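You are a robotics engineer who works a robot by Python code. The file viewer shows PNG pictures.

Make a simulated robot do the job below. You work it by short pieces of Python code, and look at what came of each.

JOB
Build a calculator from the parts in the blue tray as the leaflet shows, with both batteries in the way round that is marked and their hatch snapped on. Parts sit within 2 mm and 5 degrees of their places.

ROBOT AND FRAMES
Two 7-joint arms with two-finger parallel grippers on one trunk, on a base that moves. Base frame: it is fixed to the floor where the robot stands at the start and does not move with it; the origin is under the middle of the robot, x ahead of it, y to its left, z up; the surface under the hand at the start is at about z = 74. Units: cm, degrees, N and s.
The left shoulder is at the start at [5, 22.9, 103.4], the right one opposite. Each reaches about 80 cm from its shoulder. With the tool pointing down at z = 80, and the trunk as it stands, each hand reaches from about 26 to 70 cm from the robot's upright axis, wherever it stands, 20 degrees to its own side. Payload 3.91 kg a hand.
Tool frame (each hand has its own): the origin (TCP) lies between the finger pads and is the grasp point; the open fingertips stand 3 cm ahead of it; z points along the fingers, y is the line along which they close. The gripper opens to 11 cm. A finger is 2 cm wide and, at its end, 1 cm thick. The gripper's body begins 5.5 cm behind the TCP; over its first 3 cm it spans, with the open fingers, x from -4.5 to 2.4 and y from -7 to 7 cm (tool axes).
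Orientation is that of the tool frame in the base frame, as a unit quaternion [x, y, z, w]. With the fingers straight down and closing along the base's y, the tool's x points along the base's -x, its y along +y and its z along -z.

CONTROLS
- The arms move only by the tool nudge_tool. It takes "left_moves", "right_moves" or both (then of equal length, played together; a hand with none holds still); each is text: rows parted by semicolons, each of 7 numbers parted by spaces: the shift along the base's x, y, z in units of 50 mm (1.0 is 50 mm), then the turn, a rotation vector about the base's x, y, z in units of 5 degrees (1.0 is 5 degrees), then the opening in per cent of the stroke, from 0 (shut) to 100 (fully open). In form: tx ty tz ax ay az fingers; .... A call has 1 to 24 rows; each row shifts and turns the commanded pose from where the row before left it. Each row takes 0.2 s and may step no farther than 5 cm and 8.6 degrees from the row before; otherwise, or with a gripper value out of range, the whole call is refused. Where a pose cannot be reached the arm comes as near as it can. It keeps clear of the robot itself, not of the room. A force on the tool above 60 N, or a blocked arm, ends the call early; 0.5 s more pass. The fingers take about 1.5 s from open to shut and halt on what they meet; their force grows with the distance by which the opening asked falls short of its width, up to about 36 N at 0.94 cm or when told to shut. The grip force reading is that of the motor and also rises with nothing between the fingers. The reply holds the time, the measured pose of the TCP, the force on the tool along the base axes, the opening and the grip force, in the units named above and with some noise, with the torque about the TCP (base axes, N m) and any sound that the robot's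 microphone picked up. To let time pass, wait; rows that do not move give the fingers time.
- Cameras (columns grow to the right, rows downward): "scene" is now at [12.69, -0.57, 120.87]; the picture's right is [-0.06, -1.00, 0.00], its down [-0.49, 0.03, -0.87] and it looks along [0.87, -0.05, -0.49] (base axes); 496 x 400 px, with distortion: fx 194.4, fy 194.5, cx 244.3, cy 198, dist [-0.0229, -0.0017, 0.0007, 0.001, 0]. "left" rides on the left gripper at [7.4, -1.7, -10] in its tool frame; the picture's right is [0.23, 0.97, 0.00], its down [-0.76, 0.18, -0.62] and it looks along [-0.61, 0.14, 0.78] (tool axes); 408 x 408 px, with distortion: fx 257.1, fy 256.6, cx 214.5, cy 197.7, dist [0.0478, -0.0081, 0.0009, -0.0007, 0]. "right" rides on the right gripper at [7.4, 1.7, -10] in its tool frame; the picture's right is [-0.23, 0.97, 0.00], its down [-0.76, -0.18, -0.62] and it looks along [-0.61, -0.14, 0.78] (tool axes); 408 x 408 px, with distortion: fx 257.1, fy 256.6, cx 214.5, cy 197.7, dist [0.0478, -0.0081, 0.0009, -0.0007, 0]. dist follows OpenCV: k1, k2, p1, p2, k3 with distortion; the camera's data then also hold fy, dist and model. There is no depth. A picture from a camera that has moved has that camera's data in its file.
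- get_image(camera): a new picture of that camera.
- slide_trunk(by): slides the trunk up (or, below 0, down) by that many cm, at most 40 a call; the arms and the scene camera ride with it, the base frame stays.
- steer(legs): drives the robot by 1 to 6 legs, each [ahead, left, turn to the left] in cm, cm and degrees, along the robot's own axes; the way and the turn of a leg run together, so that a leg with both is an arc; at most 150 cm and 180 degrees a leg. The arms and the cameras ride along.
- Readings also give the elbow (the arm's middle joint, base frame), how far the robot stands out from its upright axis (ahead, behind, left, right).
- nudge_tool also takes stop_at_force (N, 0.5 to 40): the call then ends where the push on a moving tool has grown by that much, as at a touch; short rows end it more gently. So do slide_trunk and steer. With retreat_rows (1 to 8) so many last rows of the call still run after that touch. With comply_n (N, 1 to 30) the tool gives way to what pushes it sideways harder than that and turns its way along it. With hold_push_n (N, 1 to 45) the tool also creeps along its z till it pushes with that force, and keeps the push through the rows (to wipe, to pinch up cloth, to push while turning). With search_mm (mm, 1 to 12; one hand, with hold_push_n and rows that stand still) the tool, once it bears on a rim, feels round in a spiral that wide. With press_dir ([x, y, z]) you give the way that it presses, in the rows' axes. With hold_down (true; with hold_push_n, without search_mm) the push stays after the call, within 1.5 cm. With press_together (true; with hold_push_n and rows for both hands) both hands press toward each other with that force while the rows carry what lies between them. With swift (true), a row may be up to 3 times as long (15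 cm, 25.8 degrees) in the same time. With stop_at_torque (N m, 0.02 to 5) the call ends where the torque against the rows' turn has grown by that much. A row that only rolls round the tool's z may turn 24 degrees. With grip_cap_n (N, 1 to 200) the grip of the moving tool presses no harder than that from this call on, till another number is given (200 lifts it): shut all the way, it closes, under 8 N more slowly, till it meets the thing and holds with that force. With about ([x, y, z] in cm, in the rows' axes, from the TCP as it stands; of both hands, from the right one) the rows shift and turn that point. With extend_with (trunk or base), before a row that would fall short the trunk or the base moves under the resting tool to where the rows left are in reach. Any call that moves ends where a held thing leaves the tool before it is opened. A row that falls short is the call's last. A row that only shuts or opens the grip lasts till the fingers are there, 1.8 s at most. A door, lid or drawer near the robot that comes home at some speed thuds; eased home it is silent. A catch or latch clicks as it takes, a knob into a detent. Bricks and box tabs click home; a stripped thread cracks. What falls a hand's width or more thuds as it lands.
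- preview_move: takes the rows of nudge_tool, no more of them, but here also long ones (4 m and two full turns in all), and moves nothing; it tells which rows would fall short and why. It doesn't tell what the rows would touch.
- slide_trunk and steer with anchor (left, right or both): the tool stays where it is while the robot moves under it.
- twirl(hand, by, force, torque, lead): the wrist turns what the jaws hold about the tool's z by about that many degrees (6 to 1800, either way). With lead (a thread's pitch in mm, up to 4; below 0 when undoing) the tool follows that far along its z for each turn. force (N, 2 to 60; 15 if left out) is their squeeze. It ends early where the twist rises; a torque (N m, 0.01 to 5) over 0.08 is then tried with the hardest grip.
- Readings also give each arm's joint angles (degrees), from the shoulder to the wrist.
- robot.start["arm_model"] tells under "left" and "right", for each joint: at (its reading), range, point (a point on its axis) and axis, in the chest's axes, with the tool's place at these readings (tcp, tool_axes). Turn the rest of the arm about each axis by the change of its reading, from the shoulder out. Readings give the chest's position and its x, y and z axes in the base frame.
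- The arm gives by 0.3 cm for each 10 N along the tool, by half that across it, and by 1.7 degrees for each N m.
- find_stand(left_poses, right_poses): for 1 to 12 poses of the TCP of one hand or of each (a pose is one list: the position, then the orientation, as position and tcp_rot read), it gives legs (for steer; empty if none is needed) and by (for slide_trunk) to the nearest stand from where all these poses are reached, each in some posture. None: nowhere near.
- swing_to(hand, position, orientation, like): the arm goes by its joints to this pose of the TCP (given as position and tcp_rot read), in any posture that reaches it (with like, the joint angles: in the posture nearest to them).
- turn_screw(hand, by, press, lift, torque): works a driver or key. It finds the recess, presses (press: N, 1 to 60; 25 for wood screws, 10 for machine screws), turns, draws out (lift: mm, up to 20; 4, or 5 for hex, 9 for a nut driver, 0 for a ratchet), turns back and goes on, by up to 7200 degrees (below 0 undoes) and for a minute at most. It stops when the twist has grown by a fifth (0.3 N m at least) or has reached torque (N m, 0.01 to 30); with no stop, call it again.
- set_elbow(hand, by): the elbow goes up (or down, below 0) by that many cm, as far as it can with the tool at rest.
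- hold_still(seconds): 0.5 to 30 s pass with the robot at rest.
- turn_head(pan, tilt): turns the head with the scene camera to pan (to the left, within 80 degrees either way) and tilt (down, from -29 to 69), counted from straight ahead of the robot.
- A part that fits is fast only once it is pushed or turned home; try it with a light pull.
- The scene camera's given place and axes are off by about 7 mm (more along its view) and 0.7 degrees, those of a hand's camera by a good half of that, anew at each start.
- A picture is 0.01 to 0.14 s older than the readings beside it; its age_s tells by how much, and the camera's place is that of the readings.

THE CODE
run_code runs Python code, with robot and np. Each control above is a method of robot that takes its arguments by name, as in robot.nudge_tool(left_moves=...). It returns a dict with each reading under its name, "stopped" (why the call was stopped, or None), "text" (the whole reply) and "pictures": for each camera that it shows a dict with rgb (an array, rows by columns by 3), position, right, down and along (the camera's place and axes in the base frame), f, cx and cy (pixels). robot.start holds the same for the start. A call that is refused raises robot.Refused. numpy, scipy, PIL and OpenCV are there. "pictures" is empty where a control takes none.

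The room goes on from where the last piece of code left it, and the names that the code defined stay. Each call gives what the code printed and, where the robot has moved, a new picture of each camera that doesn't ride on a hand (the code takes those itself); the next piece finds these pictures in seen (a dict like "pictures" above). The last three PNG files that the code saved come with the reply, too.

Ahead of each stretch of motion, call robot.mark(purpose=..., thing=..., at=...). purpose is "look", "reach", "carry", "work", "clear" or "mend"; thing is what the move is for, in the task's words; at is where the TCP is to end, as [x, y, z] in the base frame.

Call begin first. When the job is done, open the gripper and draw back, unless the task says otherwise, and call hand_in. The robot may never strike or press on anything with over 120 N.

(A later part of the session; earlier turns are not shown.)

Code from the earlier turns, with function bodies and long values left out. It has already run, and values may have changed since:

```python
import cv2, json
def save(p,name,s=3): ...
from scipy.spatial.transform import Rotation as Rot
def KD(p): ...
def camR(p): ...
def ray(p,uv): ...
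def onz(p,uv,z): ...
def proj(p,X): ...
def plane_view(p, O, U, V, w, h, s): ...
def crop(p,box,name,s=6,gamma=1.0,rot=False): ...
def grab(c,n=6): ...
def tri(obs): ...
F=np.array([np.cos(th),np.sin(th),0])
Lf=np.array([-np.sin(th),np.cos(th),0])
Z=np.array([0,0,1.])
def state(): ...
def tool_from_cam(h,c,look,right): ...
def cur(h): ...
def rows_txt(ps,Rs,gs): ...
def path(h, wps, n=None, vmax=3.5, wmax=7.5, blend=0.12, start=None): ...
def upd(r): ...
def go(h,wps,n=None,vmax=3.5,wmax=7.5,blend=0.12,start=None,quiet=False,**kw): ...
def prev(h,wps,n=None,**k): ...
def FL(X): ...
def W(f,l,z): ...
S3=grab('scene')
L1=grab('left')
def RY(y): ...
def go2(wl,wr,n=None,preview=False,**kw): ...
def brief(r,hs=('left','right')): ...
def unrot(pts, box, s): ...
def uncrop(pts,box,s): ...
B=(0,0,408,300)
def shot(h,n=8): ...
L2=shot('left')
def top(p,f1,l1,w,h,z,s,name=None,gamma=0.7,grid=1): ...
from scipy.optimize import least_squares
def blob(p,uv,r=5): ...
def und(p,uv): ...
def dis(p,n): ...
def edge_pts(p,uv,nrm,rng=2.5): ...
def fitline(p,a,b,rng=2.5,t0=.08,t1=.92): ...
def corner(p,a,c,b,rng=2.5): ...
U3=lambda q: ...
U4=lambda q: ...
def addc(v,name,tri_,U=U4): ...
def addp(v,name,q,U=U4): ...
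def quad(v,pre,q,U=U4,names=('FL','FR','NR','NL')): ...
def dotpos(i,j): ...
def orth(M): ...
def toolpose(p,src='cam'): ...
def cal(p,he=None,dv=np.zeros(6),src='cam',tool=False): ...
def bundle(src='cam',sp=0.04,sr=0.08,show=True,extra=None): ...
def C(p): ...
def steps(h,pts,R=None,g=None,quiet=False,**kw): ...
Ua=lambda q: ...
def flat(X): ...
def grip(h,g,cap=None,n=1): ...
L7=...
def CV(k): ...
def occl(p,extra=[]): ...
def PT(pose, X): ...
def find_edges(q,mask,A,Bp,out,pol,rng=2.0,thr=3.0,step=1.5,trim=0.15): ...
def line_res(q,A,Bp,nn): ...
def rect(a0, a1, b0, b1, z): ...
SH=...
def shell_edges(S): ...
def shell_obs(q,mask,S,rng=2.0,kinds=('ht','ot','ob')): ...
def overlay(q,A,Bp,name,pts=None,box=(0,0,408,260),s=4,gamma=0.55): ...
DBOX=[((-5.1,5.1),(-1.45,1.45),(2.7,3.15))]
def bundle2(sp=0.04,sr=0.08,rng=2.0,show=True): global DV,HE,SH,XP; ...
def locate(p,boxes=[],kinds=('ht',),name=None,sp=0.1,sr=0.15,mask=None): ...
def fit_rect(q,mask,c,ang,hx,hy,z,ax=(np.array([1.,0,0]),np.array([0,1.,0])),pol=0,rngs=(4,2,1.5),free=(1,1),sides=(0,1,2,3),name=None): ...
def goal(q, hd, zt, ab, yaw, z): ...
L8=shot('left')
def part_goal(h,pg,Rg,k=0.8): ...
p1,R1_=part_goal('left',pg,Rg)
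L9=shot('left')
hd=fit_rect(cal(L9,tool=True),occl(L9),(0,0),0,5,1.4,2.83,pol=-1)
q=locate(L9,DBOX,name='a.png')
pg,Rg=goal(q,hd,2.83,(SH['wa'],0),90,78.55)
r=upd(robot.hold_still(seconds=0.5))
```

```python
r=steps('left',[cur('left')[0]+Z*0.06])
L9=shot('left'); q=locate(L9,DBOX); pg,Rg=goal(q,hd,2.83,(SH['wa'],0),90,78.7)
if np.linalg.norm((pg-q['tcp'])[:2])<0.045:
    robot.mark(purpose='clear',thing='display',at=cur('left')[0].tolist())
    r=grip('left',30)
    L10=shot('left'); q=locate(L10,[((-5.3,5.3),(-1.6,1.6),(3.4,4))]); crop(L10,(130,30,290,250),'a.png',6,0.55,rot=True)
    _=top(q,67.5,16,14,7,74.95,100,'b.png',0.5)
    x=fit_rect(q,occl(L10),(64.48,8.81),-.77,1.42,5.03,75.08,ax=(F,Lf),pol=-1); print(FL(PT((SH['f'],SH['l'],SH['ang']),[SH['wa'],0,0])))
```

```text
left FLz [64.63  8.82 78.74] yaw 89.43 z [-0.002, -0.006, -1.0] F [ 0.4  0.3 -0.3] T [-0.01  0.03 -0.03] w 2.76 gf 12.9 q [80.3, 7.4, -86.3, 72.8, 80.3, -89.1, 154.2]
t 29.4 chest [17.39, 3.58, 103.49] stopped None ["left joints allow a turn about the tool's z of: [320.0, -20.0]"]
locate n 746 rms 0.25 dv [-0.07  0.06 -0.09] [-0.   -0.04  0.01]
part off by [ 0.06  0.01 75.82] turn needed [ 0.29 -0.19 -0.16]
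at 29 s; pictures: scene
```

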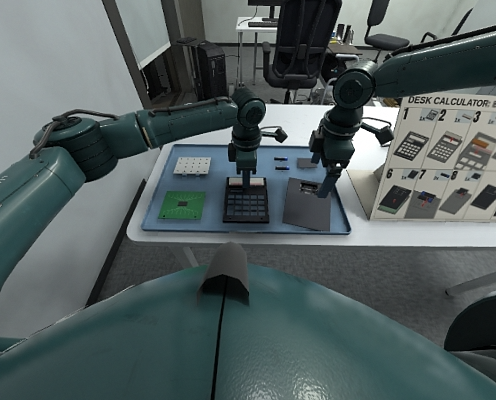

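```python
r=steps('left',[cur('left')[0]-F*0.055])
L9=shot('left'); q=locate(L9,DBOX); pg,Rg=goal(q,hd,2.83,(SH['wa'],0),90,78.7)
def after_disp():
    global L10,q
    robot.mark(purpose='clear',thing='display',at=cur('left')[0].tolist())
    r=grip('left',30)
    L10=shot('left'); q=locate(L10,[((-5.3,5.3),(-1.6,1.6),(3.4,4))]); crop(L10,(130,30,290,250),'a.png',6,0.55,rot=True)
    _=top(q,67.5,16,14,7,74.95,100,'b.png',0.5)
    x=fit_rect(q,occl(L10),(64.48,8.81),-.77,1.42,5.03,75.08,ax=(F,Lf),pol=-1); print(FL(PT((SH['f'],SH['l'],SH['ang']),[SH['wa'],0,0])))
if np.linalg.norm((pg-q['tcp'])[:2])<0.045: after_disp()
```

```text
left FLz [64.57  8.96 78.62] yaw 89.44 z [0.0, -0.007, -1.0] F [0.1 0.  0.9] T [ 0.02 -0.06  0.02] w 2.76 gf 12.4 q [80.2, 7.4, -86.3, 72.8, 80.2, -89.0, 154.1]
t 29.9 chest [17.39, 3.58, 103.49] stopped None ["left joints allow a turn about the tool's z of: [320.0, -20.0]"]
locate n 759 rms 0.25 dv [ 0.03 -0.1   0.04] [ 0.03 -0.02 -0.02]
part off by [ 0.1  -0.01 75.83] turn needed [ 0.35 -0.15 -0.13]
at 30 s; pictures: scene
```

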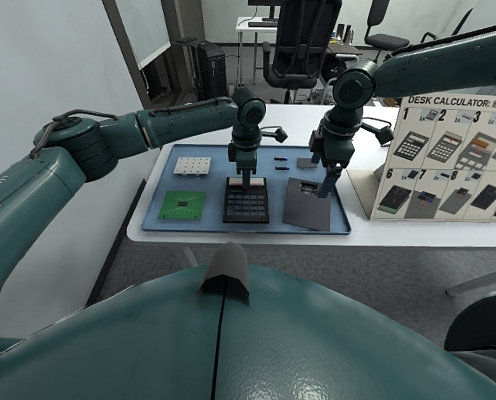

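```python
r=steps('left',[cur('left')[0]-F*0.10+Z*0.02])
L9=shot('left'); q=locate(L9,DBOX); pg,Rg=goal(q,hd,2.83,(SH['wa'],0),90,78.7)
if np.linalg.norm((pg-q['tcp'])[:2])<0.045: after_disp()
```

```text
left FLz [64.46  8.87 78.65] yaw 89.37 z [-0.0, -0.007, -1.0] F [-0.6  0.5 -0.1] T [-0.02 -0.01  0.03] w 2.76 gf 12.7 q [80.2, 7.5, -86.3, 73.3, 80.2, -89.1, 154.5]
t 30.5 chest [17.39, 3.58, 103.49] stopped None ["left joints allow a turn about the tool's z of: [320.0, -20.0]"]
locate n 747 rms 0.26 dv [ 0.01 -0.02 -0.02] [ 0.03 -0.03  0.  ]
part off by [-0.04 -0.03 75.8 ] turn needed [ 0.35 -0.14 -0.1 ]
left FLz [64.45  8.88 78.65] yaw 89.37 z [-0.0, -0.007, -1.0] F [0.1 0.8 0.1] T [-0.01  0.01  0.01] w 3.31 gf 0.0 q [80.2, 7.5, -86.3, 73.3, 80.2, -89.1, 154.5]
t 31.1 chest [17.39, 3.58, 103.49] stopped None ['left_mean force: [-0.21, -0.04, 0.05]', 'right_mean force: [0.45, -0.24, -0.15]', "left joints allow a turn about the tool's z of: [320.0, -20.0]"]
locate n 749 rms 0.26 dv [-0.03 -0.04 -0.01] [ 0.01 -0.02 -0.04]
rect [64.478, 8.858, -0.714, 1.425, 5.068] n [37 93 25 26] rms 0.19
[[64.48  8.81  0.  ]]
at 31 s; pictures: scene, a.png, b.png
```

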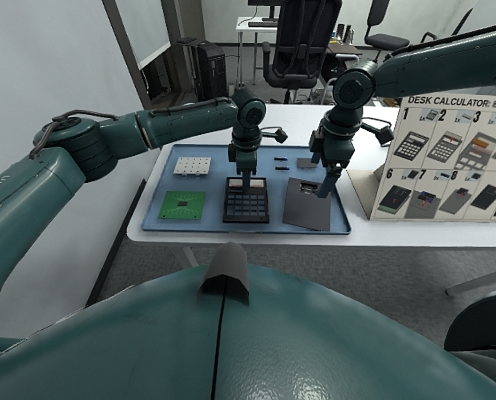

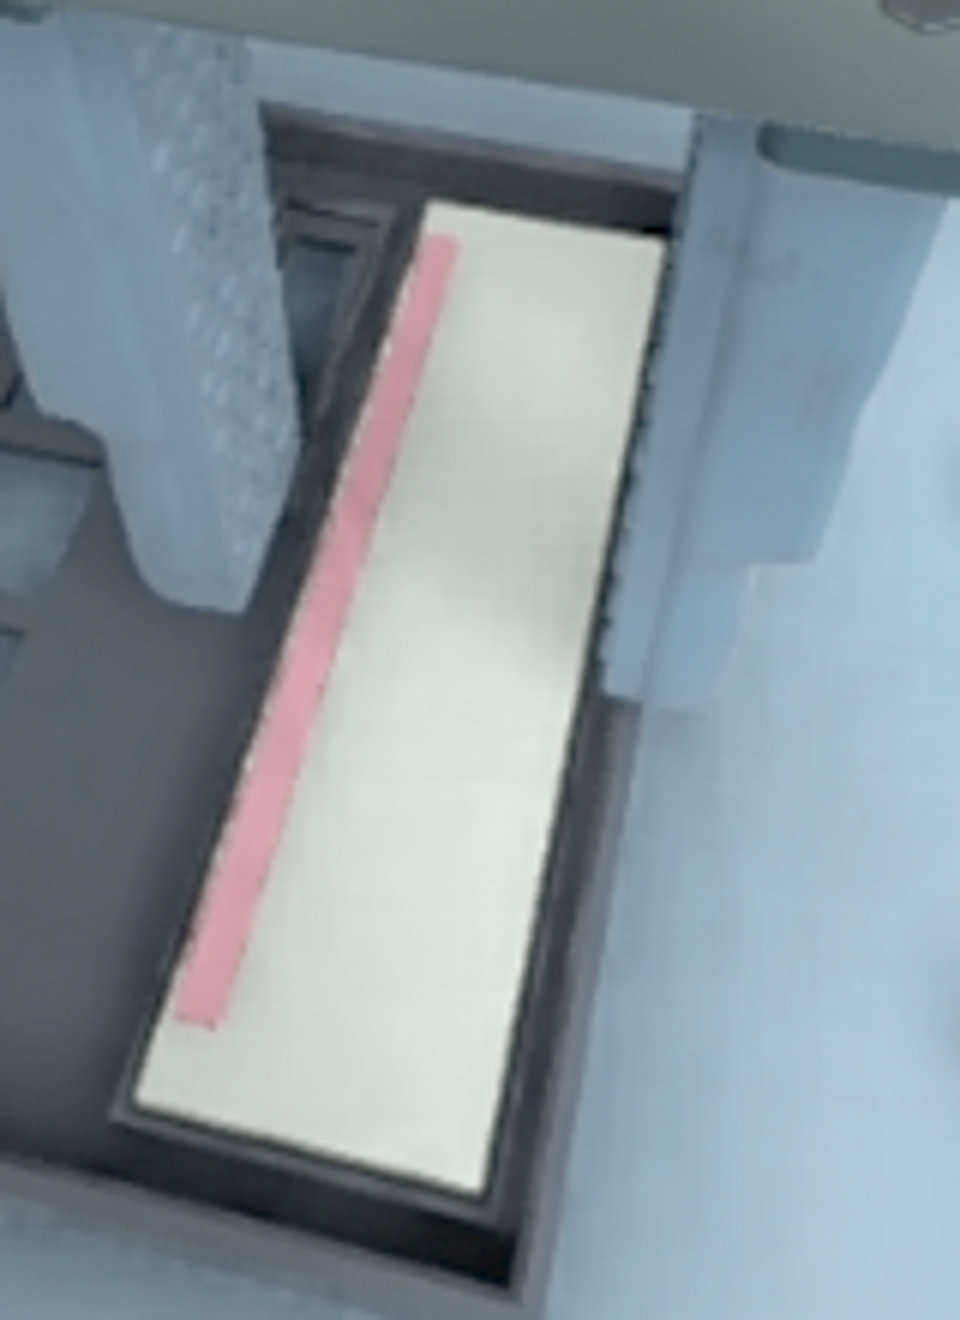

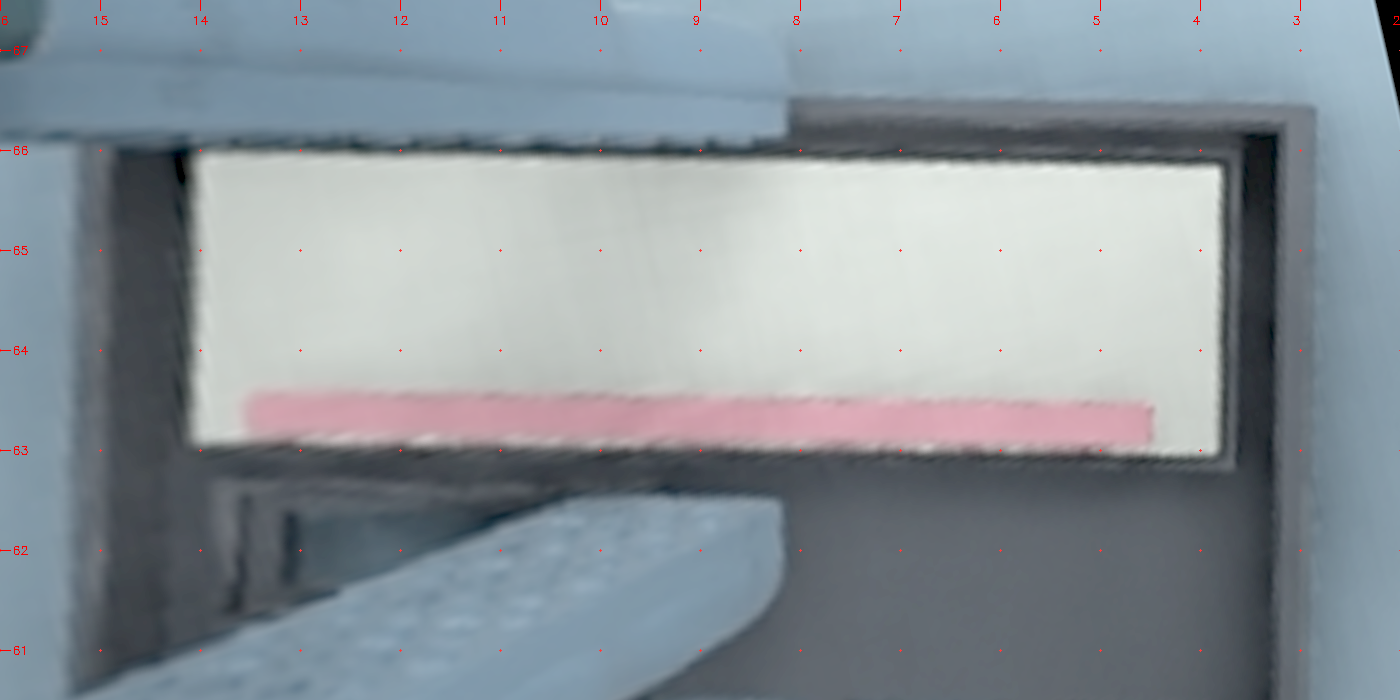

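```python
robot.mark(purpose='work',thing='display',at=W(62.4,8.85,78.1).tolist())
pts=[W(63.9,8.85,78.8),W(62.9,8.85,78.75),W(62.4,8.85,78.5)]+[W(62.4,8.85,z) for z in np.arange(78.35,77.7,-0.07)]
r=steps('left',pts,stop_at_force=5)
L11=shot('left'); q=locate(L11,[((-5.3,5.3),(-3.7,-.6),(2.9,3.3))]); print(FL(q['t']))
U6=lambda q:unrot(q,(0,0,260,140),6)
print(FL(onz(CV('L1'),U6([[1194,186],[1391,233],[1398,285],[1196,232]]),75.2)))
print(FL(tri([(CV('L1'),U6([1196,232])),(CV('L7'),U4([1585,737]))])[0]))
```

```text
left FLz [62.3   8.86 78.21] yaw 89.37 z [-0.0, -0.007, -1.0] F [-0.   0.1  0. ] T [-0.01 -0.04 -0.03] w 3.31 gf 0.0 q [79.2, 9.3, -86.4, 79.2, 79.3, -89.4, 158.5]
t 34.0 chest [17.39, 3.58, 103.49] stopped stopped in row 10 (left hand): the force on the tool changed by as much as was asked; the commanded pose now lies on the row's line, as far along as the tool got ["left joints allow a turn about the tool's z of: [330.0, -10.0]", "stopped in row 10 (left hand): the force on the tool changed by as much as was asked; the commanded pose now lies on the row's line, as far along as the tool got"]
locate n 700 rms 0.25 dv [-0.03  0.06  0.09] [ 0.01 -0.04 -0.05]
[[62.26  8.92 78.3 ]]
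[[78.03 10.61 75.2 ]
 [78.    6.53 75.2 ]
 [76.8   6.63 75.2 ]
 [76.92 10.72 75.2 ]]
[[76.98 10.68 75.13]]
at 34 s; pictures: scene
```

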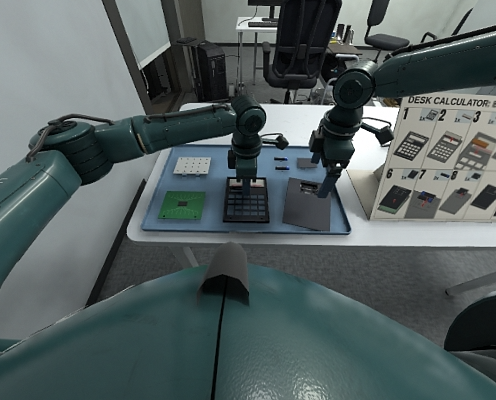

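```python
_=prev('left',[(W(63,8.85,81),),(W(77.45,8.65,81),RY(89),22),(W(77.45,8.65,78),)])
print(robot.find_stand(left_poses=[list(W(77.45,8.65,78))+list(RY(89).as_quat()),list(W(56.5,25.8,78))+list(RY(-90).as_quat()),list(W(56.5,8.9,78))+list(RY(-90).as_quat())])['text'])
S4=grab('scene'); print(FL(onz(S3,uncrop([[1348,549]],(100,110),5),74)),FL(onz(S3,uncrop([[846,563]],(100,110),5),74.4)))
```

```text
left hand would fall short: row 7, 8 (row 7: the arm is stretched; short by 1.3 cm and 0.0 degrees; no clear posture reaches the last pose from here; it does with the base 10.0 cm ahead and 0.0 to the left; it does with the tool turned by [-12.0, -27.0, 0.0] degrees about the base axes; with extend_with the robot looks for a place from which the rows are in reach)
legs: [[15.0, -7.5, 0.0]]
by: 0.0
[[ 52.53 -22.27  74.  ]] [[51.24  4.21 74.4 ]]
at 34 s; pictures: scene
```

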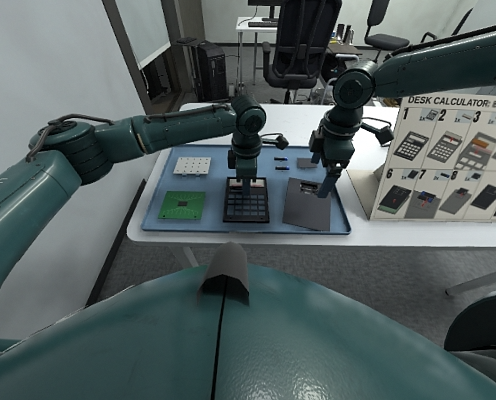

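```python
robot.mark(purpose='reach',thing='solar cell',at=W(77.45,8.65,80.5).tolist())
r=go('left',[(W(62.5,8.85,80),),(W(64,8.75,82),RY(80),24)],n=4)
L12=shot('left')
r=upd(robot.steer(legs=[[6,0,0]])); brief(r); print(r['robot x, y, heading'],r['chest axes'])
L13=shot('left')
r=go('left',[(W(77.45,8.65,80.5),RY(89),21)],n=5)
L14=shot('left')
crop(L13,B,'a.png',3,0.6,rot=True);crop(L14,B,'b.png',4,0.7,rot=True)
```

```text
left FLz [64.14  8.8  82.01] yaw 79.82 z [-0.004, 0.001, -1.0] F [0.8 0.2 0.8] T [0.03 0.01 0.  ] w 2.64 gf 0.1 q [82.9, 7.2, -84.1, 74.2, 82.0, -92.9, 145.9]
t 35.2 chest [17.39, 3.58, 103.49] stopped None ["left joints allow a turn about the tool's z of: [310.0, -30.0]"]
left FLz [70.16  8.56 81.82] yaw 79.82 z [-0.004, 0.001, -1.0] F [0.3 0.3 0.1] T [0.01 0.03 0.  ] w 2.64 gf 0.0 q [82.9, 7.2, -84.1, 74.3, 82.0, -92.9, 146.0]
right FLz [66.18 -9.09 85.04] yaw 84.95 z [0.0, -0.003, -1.0] F [-0.1  0.6  0. ] T [ 0.02 -0.   -0.01] w 11.01 gf 0.1 q [-55.9, 144.1, 45.7, 104.6, 113.1, -63.6, -32.0]
t 36.4 chest [22.91, 1.17, 103.35] stopped None []
[22.89, 1.0, -22.8] [[0.9218, -0.3877, -0.0003], [0.3877, 0.9218, 0.0], [0.0002, -0.0001, 1.0]]
left FLz [77.49  8.59 80.53] yaw 89.12 z [0.003, 0.001, -1.0] F [-1.  -0.4  0.8] T [ 0.02 -0.01 -0.01] w 2.32 gf 0.2 q [82.9, -2.8, -83.2, 46.7, 79.8, -90.2, 137.8]
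t 37.8 chest [22.93, 1.18, 103.35] stopped None ["left joints allow a turn about the tool's z of: [310.0, -30.0]"]
at 38 s; pictures: scene, a.png, b.png
```

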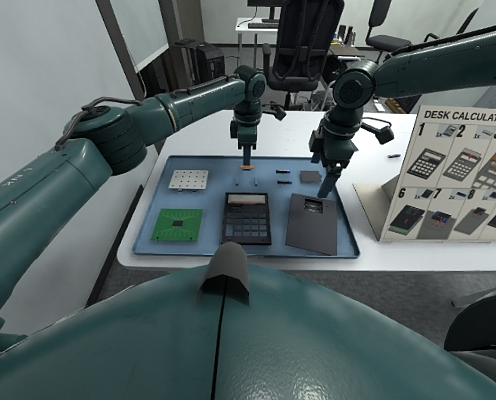

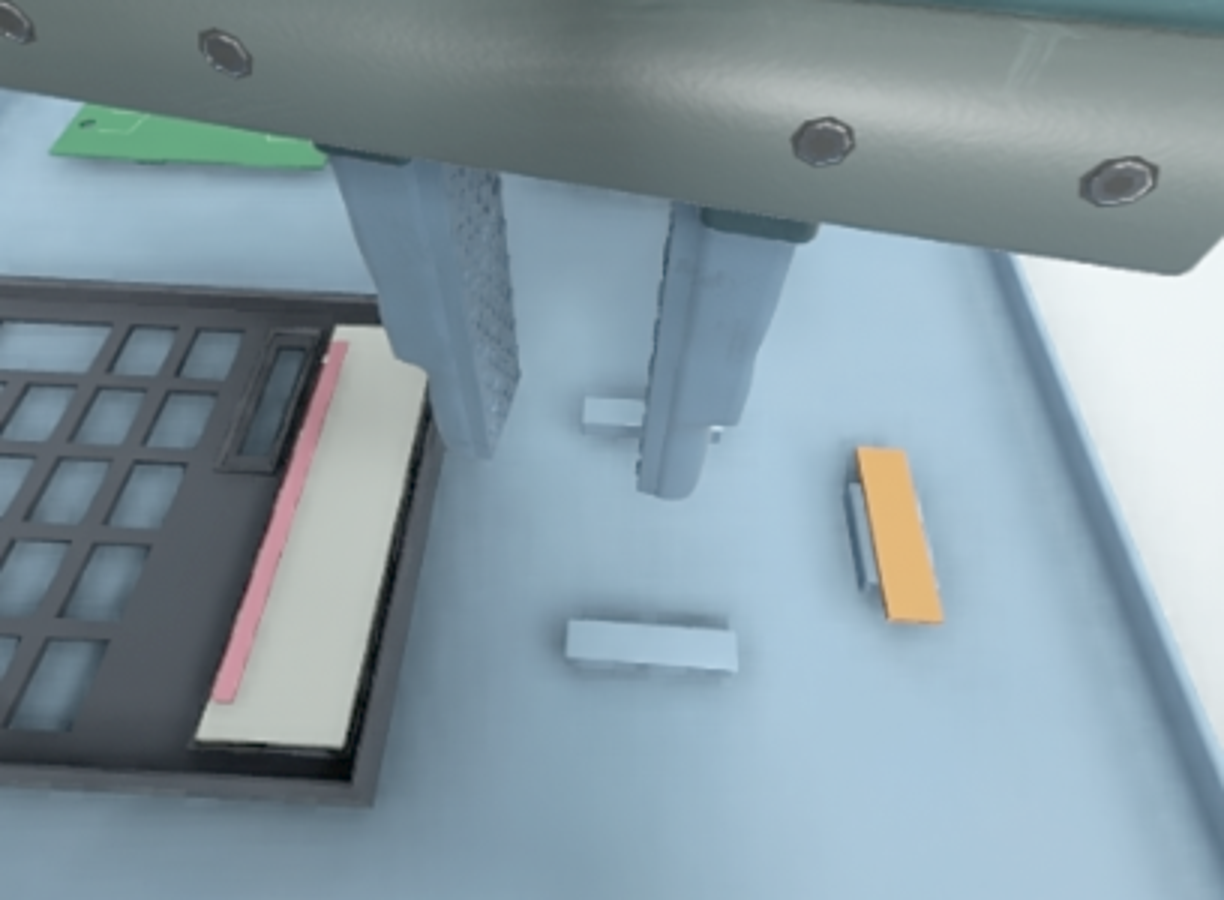

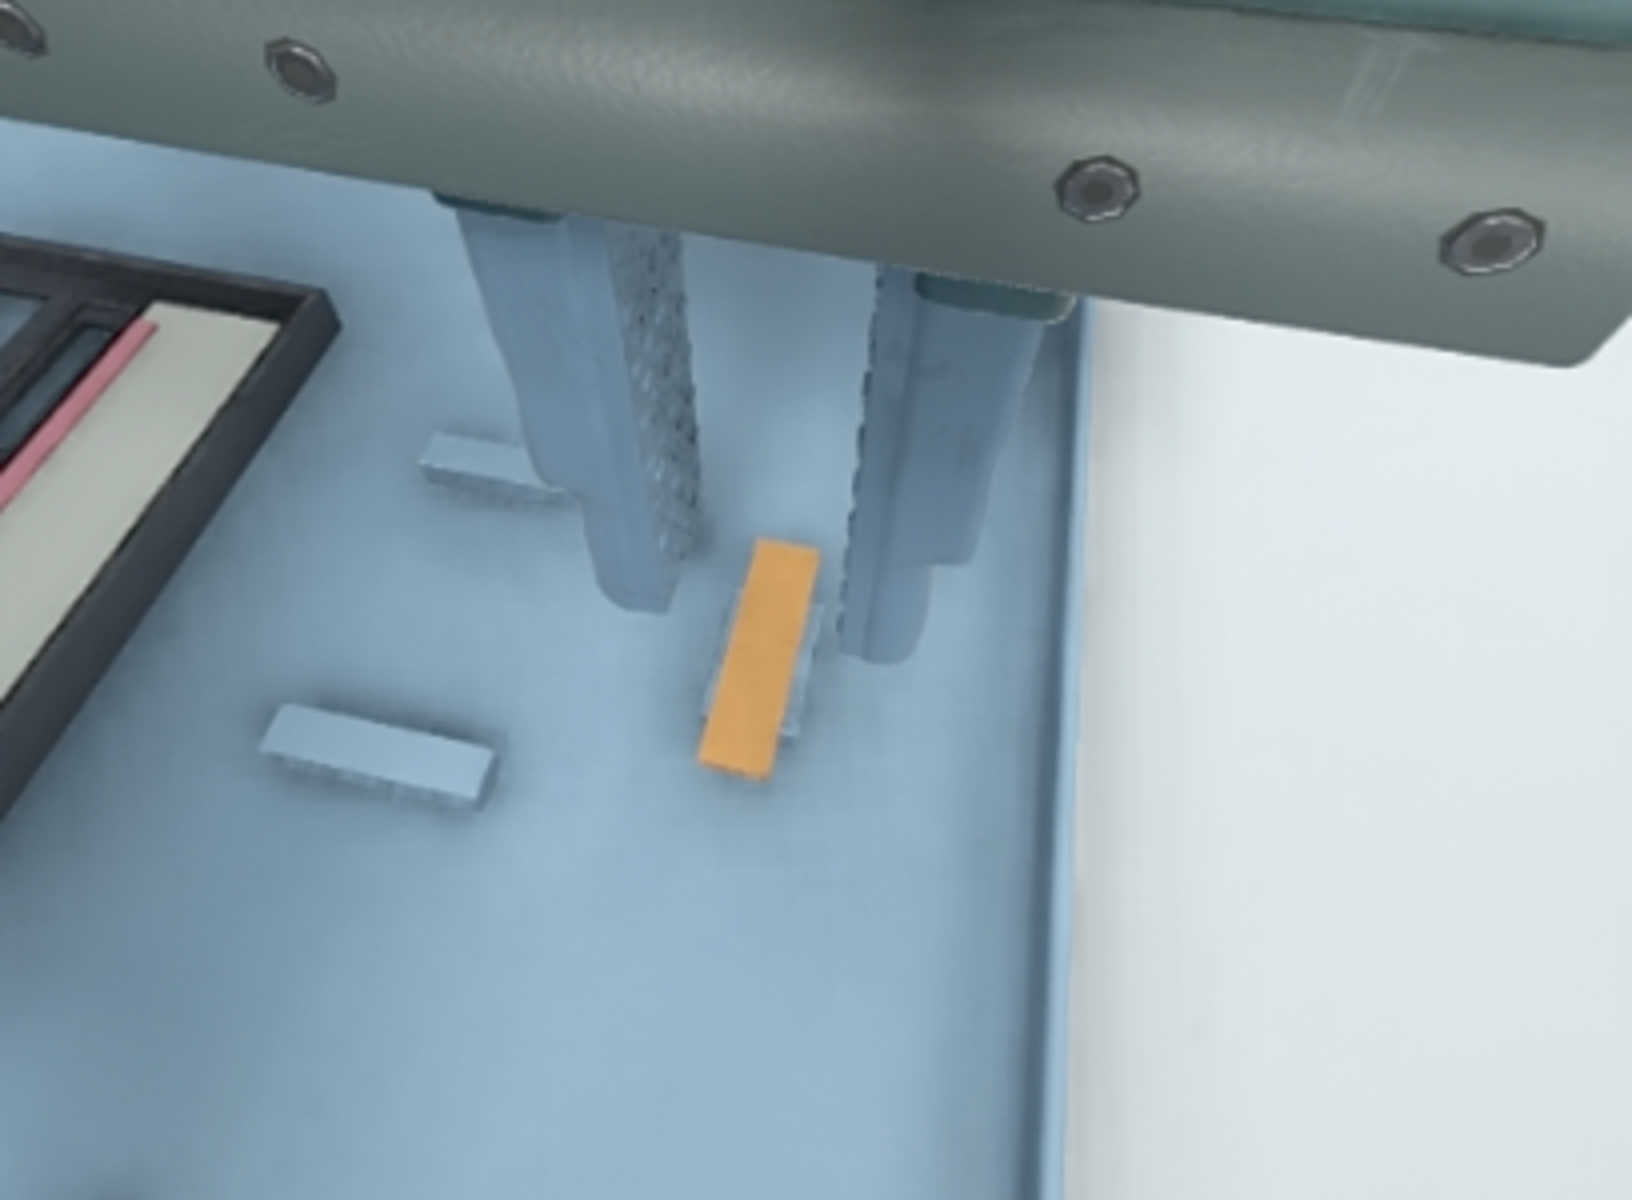

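```python
QS={}
for k,p,bx in(('L7',L7,DBOX),('L8',L8,DBOX),('L9',L9,DBOX),('L10',L10,DBOX),('L11',L11,[((-5.3,5.3),(-3.7,-.6),(2.9,3.3))]),('L12',L12,[]),('L13',L13,[])):
    q=locate(p,bx); QS[k]=q; print(k,'cam-tcp',FL(toolpose(p)[0]-p['tcp'])[0],'vis-cam',FL(q['t']-toolpose(p)[0])[0])
def fit_rect_multi(qs,masks,x0,pol=0,rngs=(4,2,1.5),tilt=False,names=None,sides=(0,1,2,3)):
    # x: f,l,ang,ha,hb,z,(slope a, slope b)
    def E(x):
        R_=rect(-x[3],x[3],-x[4],x[4],x[5]); o=[]
        for k in(0,1):
            X=np.array([e[k] for e in R_],float); X[:,2]+=X[:,0]*x[6]+X[:,1]*x[7]; o.append(PT(x[:3],X))
        return o[0],o[1],PT((0,0,x[2]),[e[2] for e in R_])
    x0=np.r_[x0,0,0].astype(float); x=x0.copy()
    for rng in rngs:
        A,Bp,N=E(x); D=[]
        for q,m in zip(qs,masks):
            I=[];UV=[]
            for i in sides:
                e=find_edges(q,m,A[i],Bp[i],N[i],pol,rng); I+=[i]*len(e); UV+=list(e)
            D.append((q,np.array(I),und(q,UV),UV))
        def res(x):
            A,Bp,_=E(x); return np.concatenate([line_res(q,A[I],Bp[I],nn)/0.5 for q,I,nn,_ in D]+[(x-x0)/np.array([3,3,20,.5,.5,1]+[.2 if tilt else 1e-5]*2)])
        s=least_squares(res,x,loss='soft_l1',x_scale=[1,1,1,1,1,1,.1,.1]); x=s.x
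    print('rectM',np.round(x,3).tolist(),[np.bincount(d[1],minlength=4).tolist() for d in D],'rms %.2f'%(0.5*np.sqrt(np.mean(s.fun[:-8]**2))))
    if names:
        for d,nm in zip(D,names):
            if nm: overlay(d[0],E(x)[0],E(x)[1],nm,d[3])
    return x
def avg(p): return cal(p,dv=np.r_[(toolpose(p)[0]-p['tcp']-Z*0.05)/2,0,0,0],src='tcp')
ks=('L10','L11','L12','L13')
x=fit_rect_multi([QS[k] for k in ks],[occl(QS[k]) for k in ks],[64.48,8.81,-.77,1.42,5.03,75.1],pol=-1,tilt=True)
xs=fit_rect_multi([CV('L1'),QS['L13'],avg(L14)],[occl(L1),occl(L13),occl(L14)],[77.45,8.65,-1,.58,2.04,75.15],pol=0,names=[None,'a.png','b.png'])
x=fit_rect(avg(L14),occl(L14),xs[:2],xs[2],xs[3],xs[4],xs[5],ax=(F,Lf))
```

```text
locate n 806 rms 0.27 dv [ 0.1   0.05 -0.05] [-0.03 -0.01 -0.23]
L7 cam-tcp [-0.03  0.    0.05] vis-cam [ 0.13  0.04 -0.1 ]
locate n 768 rms 0.27 dv [-0.02  0.06  0.01] [ 0.03 -0.03  0.09]
L8 cam-tcp [-0.01  0.01  0.04] vis-cam [-0.01  0.05 -0.04]
locate n 747 rms 0.26 dv [ 0.01 -0.02 -0.02] [ 0.03 -0.03  0.  ]
L9 cam-tcp [0.04 0.05 0.02] vis-cam [-0.03 -0.08 -0.04]
locate n 749 rms 0.26 dv [-0.03 -0.04 -0.01] [ 0.01 -0.02 -0.04]
L10 cam-tcp [0.04 0.05 0.02] vis-cam [-0.07 -0.09 -0.03]
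locate n 700 rms 0.25 dv [-0.03  0.06  0.09] [ 0.01 -0.04 -0.05]
L11 cam-tcp [0.19 0.09 0.2 ] vis-cam [-0.22 -0.03 -0.11]
locate n 883 rms 0.30 dv [-0.08 -0.13 -0.07] [-0.02  0.    0.16]
L12 cam-tcp [-0.03 -0.15  0.04] vis-cam [-0.06  0.03 -0.11]
locate n 722 rms 0.36 dv [0.03 0.12 0.14] [-0.09  0.4   0.25]
L13 cam-tcp [0.09 0.12 0.16] vis-cam [-0.06  0.   -0.01]
rectM [64.507, 8.827, -0.888, 1.43, 5.034, 75.054, -0.001, 0.014] [[37, 93, 25, 26], [46, 86, 3, 26], [47, 92, 22, 26], [66, 93, 0, 26]] rms 0.30
rectM [77.445, 8.622, -0.633, 0.561, 2.022, 75.182, -0.0, 0.0] [[36, 37, 10, 10], [37, 37, 8, 3], [37, 37, 10, 8]] rms 0.38
rect [77.449, 8.599, -0.698, 0.562, 2.025] n [37 37 10 10] rms 0.20
at 38 s; pictures: a.png, b.png
```

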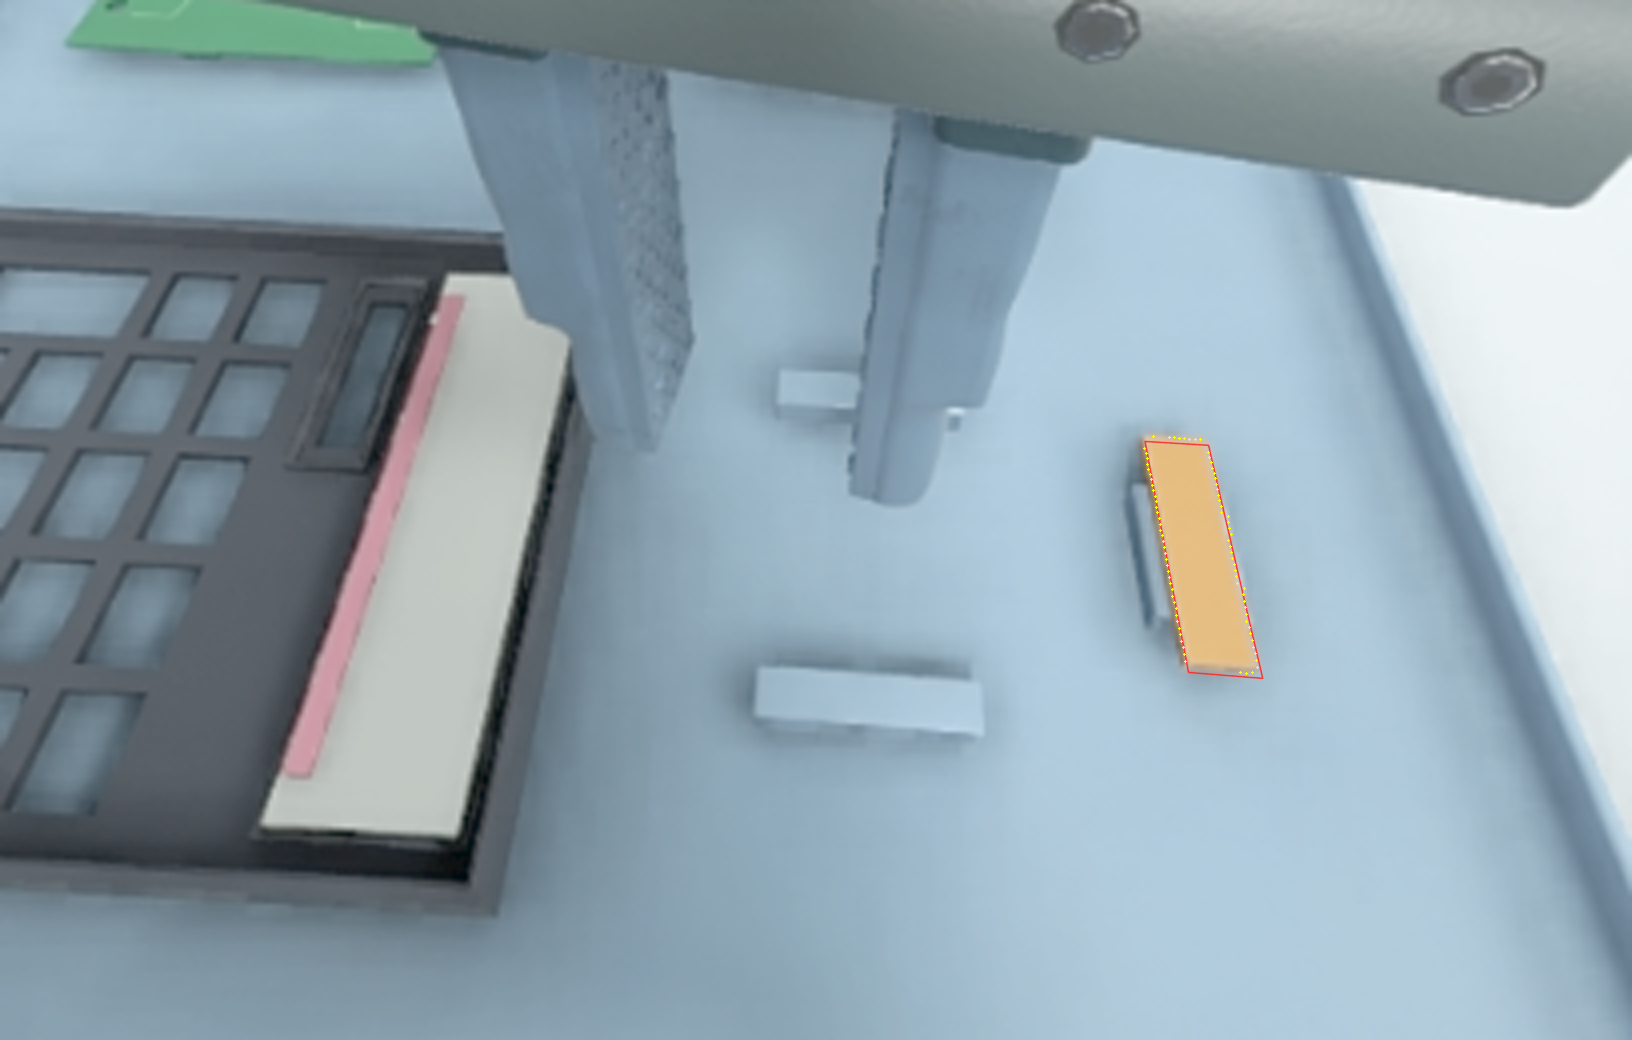

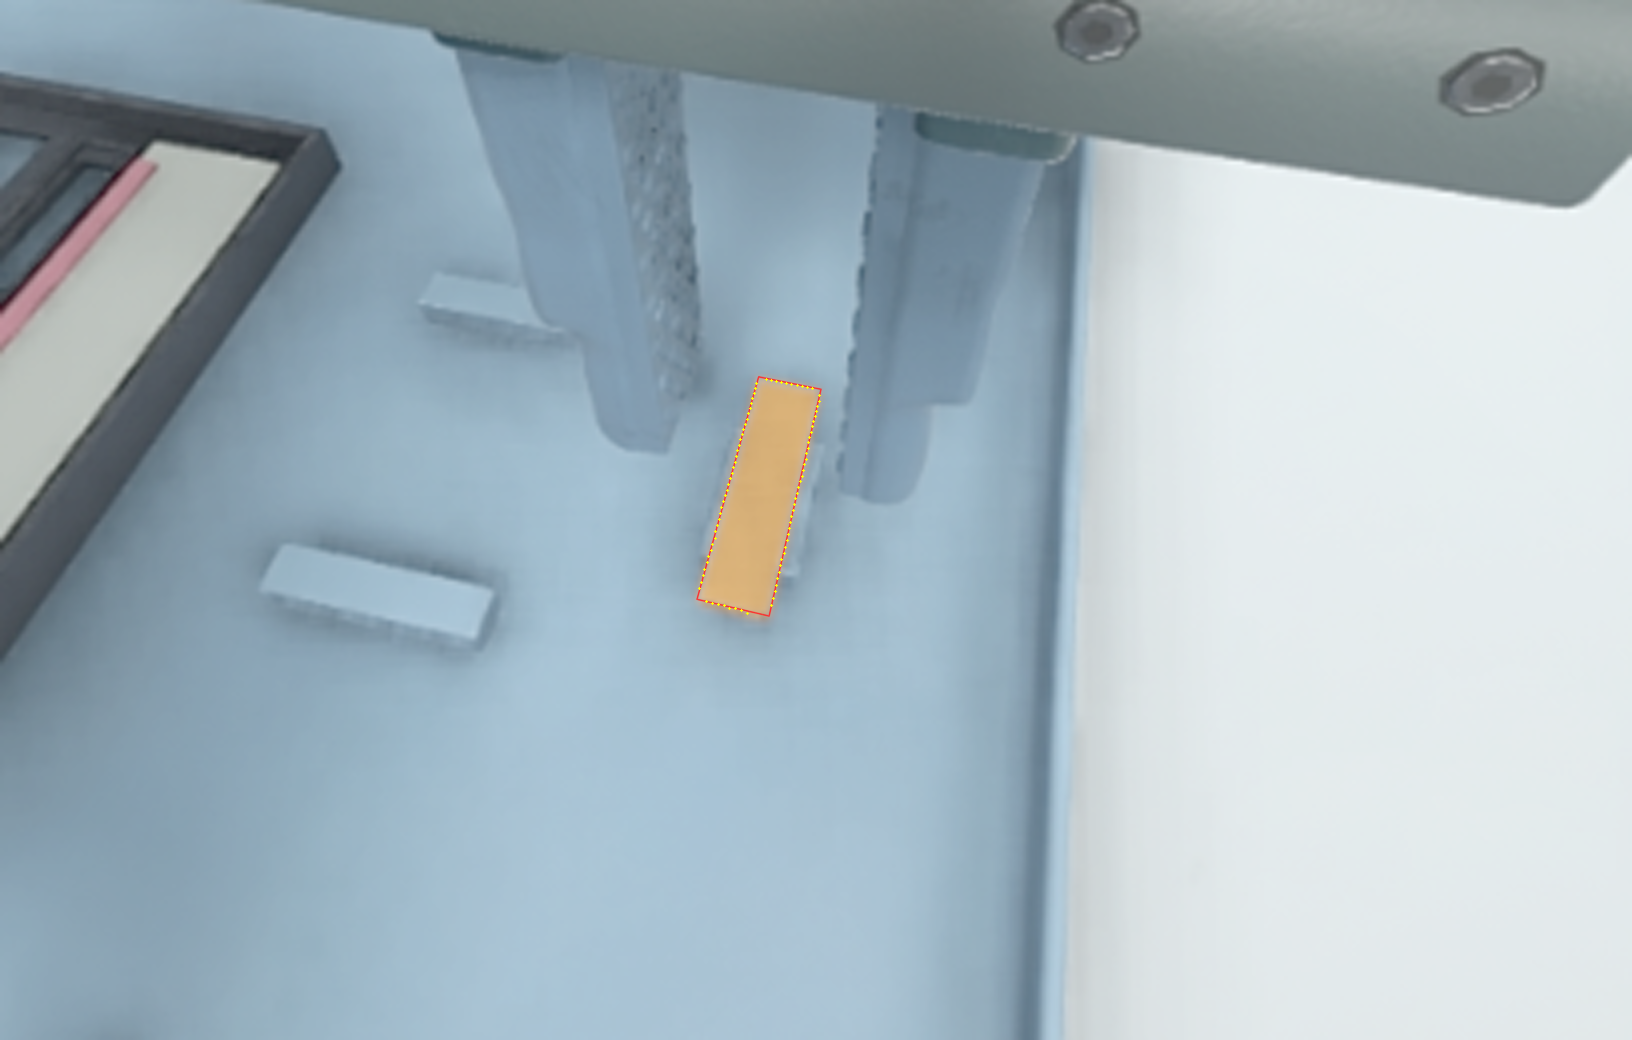

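```python
qs=[CV('L1'),CV('L6'),QS['L7'],QS['L8'],QS['L12']]
x=fit_rect_multi(qs,[occl(q) for q in qs],[71.8,5.95,-.8,1.72,.36,74.97],pol=-1,rngs=(2,1.5,1.2))
x=fit_rect_multi(qs[:4]+[CV('L2')],[occl(q) for q in qs[:4]+[L2]],[71.87,11.55,-.8,1.72,.36,74.97],pol=-1,rngs=(2,1.5,1.2))
crop(L2,(270,235,315,262),'a.png',24,0.8,rot=True); crop(L13,(80,80,140,160),'b.png',12,0.8,rot=True)
```

```text
rectM [71.856, 5.919, -0.882, 1.736, 0.385, 74.968, 0.0, 0.0] [[7, 7, 32, 32], [7, 7, 32, 32], [0, 7, 32, 32], [0, 7, 32, 32], [7, 0, 32, 31]] rms 0.24
Traceback (most recent call last):
  File "code30", line 4, in <module>
    x=fit_rect_multi(qs[:4]+[CV('L2')],[occl(q) for q in qs[:4]+[L2]],[71.87,11.55,-.8,1.72,.36,74.97],pol=-1,rngs=(2,1.5,1.2))
  File "code29", line 19, in fit_rect_multi
    D.append((q,np.array(I),und(q,UV),UV))
                            ~~~^^^^^^
  File "code13", line 11, in und
    K,D=KD(p); return cv2.undistortPoints(np.array(uv,float).reshape(-1,1,2),K,D).reshape(-1,2)
                      ~~~~~~~~~~~~~~~~~~~^^^^^^^^^^^^^^^^^^^^^^^^^^^^^^^^^^^^^^^^
cv2.error: OpenCV(4.12.0) /io/opencv/modules/calib3d/src/undistort.dispatch.cpp:347: error: (-215:Assertion failed) CV_IS_MAT(_src) && CV_IS_MAT(_dst) && (_src->rows == 1 || _src->cols == 1) && (_dst->rows == 1 || _dst->cols == 1) && _src->cols + _src->rows - 1 == _dst->rows + _dst->cols - 1 && (CV_MAT_TYPE(_src->type) == CV_32FC2 || CV_MAT_TYPE(_src->type) == CV_64FC2) && (CV_MAT_TYPE(_dst->type) == CV_32FC2 || CV_MAT_TYPE(_dst->type) == CV_64FC2) in function 'cvUndistortPointsInternal'
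at 38 s; pictures: none, as the robot has not moved
```

```python
def und(p,uv):
    if len(uv)==0: return np.zeros((0,2))
    K,D=KD(p); return cv2.undistortPoints(np.array(uv,float).reshape(-1,1,2),K,D).reshape(-1,2)
q=avg(L14); tgt=q['tcp']+W(77.45,8.6,78.5)-q['t']
robot.mark(purpose='reach',thing='solar cell',at=W(77.45,8.6,78.0).tolist())
r=go('left',[(tgt,RY(89.3),13.3)],n=4)
L15=shot('left'); q=avg(L15); x=fit_rect(q,occl(L15)*0,xs[:2],xs[2],xs[3],xs[4],75.18,ax=(F,Lf),name='a.png'); tip=q['t']+q['Rt']@[0,0,3]; print('tip',FL(tip))
```

```text
left FLz [77.48  8.78 78.35] yaw 89.12 z [0.002, 0.003, -1.0] F [ 0.8  0.4 -0.2] T [-0.02  0.02  0.01] w 1.62 gf 0.1 q [80.8, -2.8, -83.8, 46.5, 78.6, -88.4, 137.6]
t 39.0 chest [22.92, 1.17, 103.35] stopped None ["left joints allow a turn about the tool's z of: [310.0, -30.0]"]
rect [77.44, 8.676, -0.568, 0.557, 2.045] n [38 37 10  9] rms 0.30
tip [[77.46  8.76 75.41]]
at 39 s; pictures: scene, a.png
```

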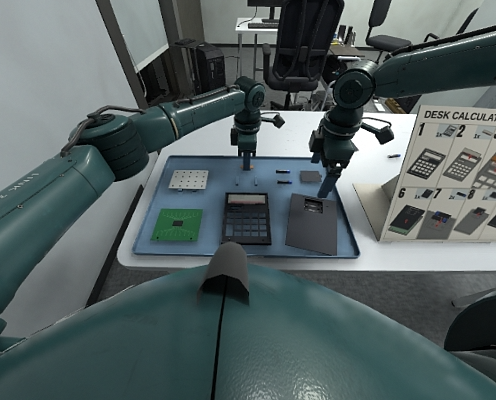

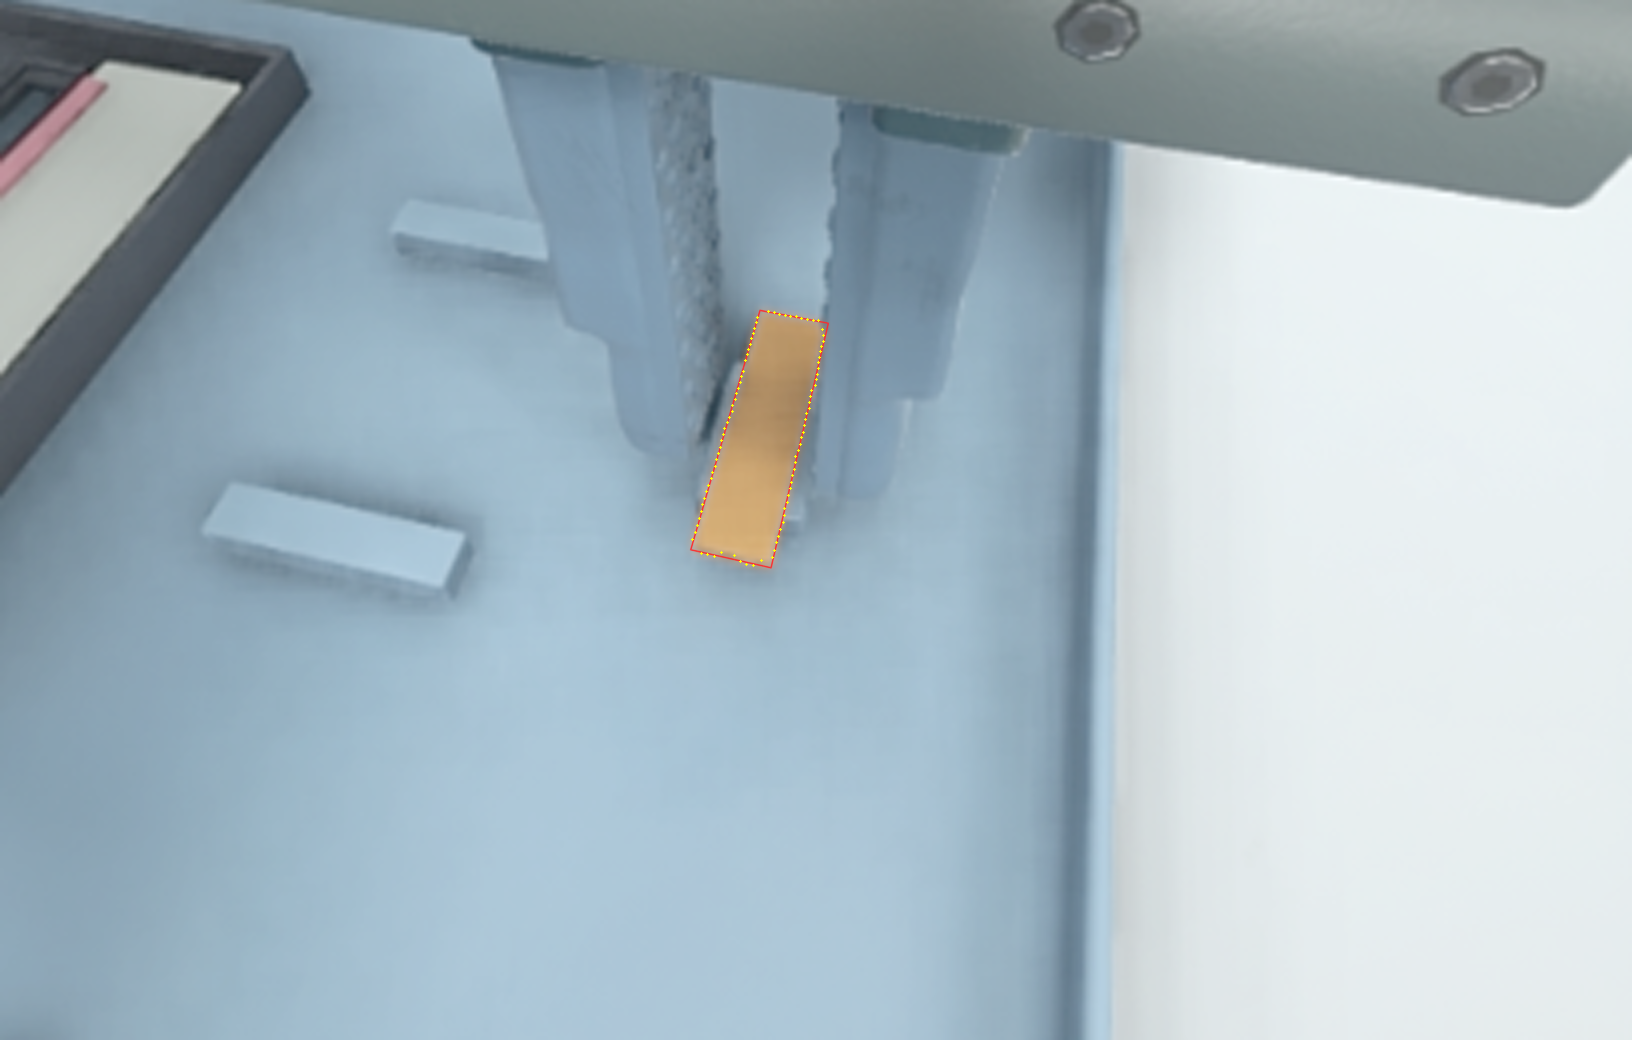

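```python
p0=cur('left')[0]-F*0.015-Lf*0.08
r=steps('left',[p0-Z*d for d in(0.1,0.2,0.28,0.34,0.39,0.44,0.49,0.54,0.59,0.64)],g=12,stop_at_force=2.5)
L16=shot('left'); q=avg(L16); x=fit_rect(q,occl(L15)*0,xs[:2],xs[2],xs[3],xs[4],75.18,ax=(F,Lf)); tip=q['t']+q['Rt']@[0,0,3]; print('tip',FL(tip))
crop(L16,(170,100,270,200),'a.png',9,0.8,rot=True)
```

```text
left FLz [77.37  8.54 78.06] yaw 89.12 z [0.002, 0.003, -1.0] F [ 0.6 -0.4 -0.2] T [-0.02  0.01  0.02] w 1.31 gf 0.0 q [80.4, -3.1, -83.8, 46.1, 78.3, -88.2, 137.6]
t 41.2 chest [22.93, 1.17, 103.35] stopped stopped in row 9 (left hand): the force on the tool changed by as much as was asked; the commanded pose now lies on the row's line, as far along as the tool got ["left joints allow a turn about the tool's z of: [310.0, -30.0]", "stopped in row 9 (left hand): the force on the tool changed by as much as was asked; the commanded pose now lies on the row's line, as far along as the tool got"]
rect [77.401, 8.673, -0.778, 0.565, 2.067] n [21 38  8  9] rms 0.28
tip [[77.38  8.59 75.08]]
at 41 s; pictures: scene, a.png
```

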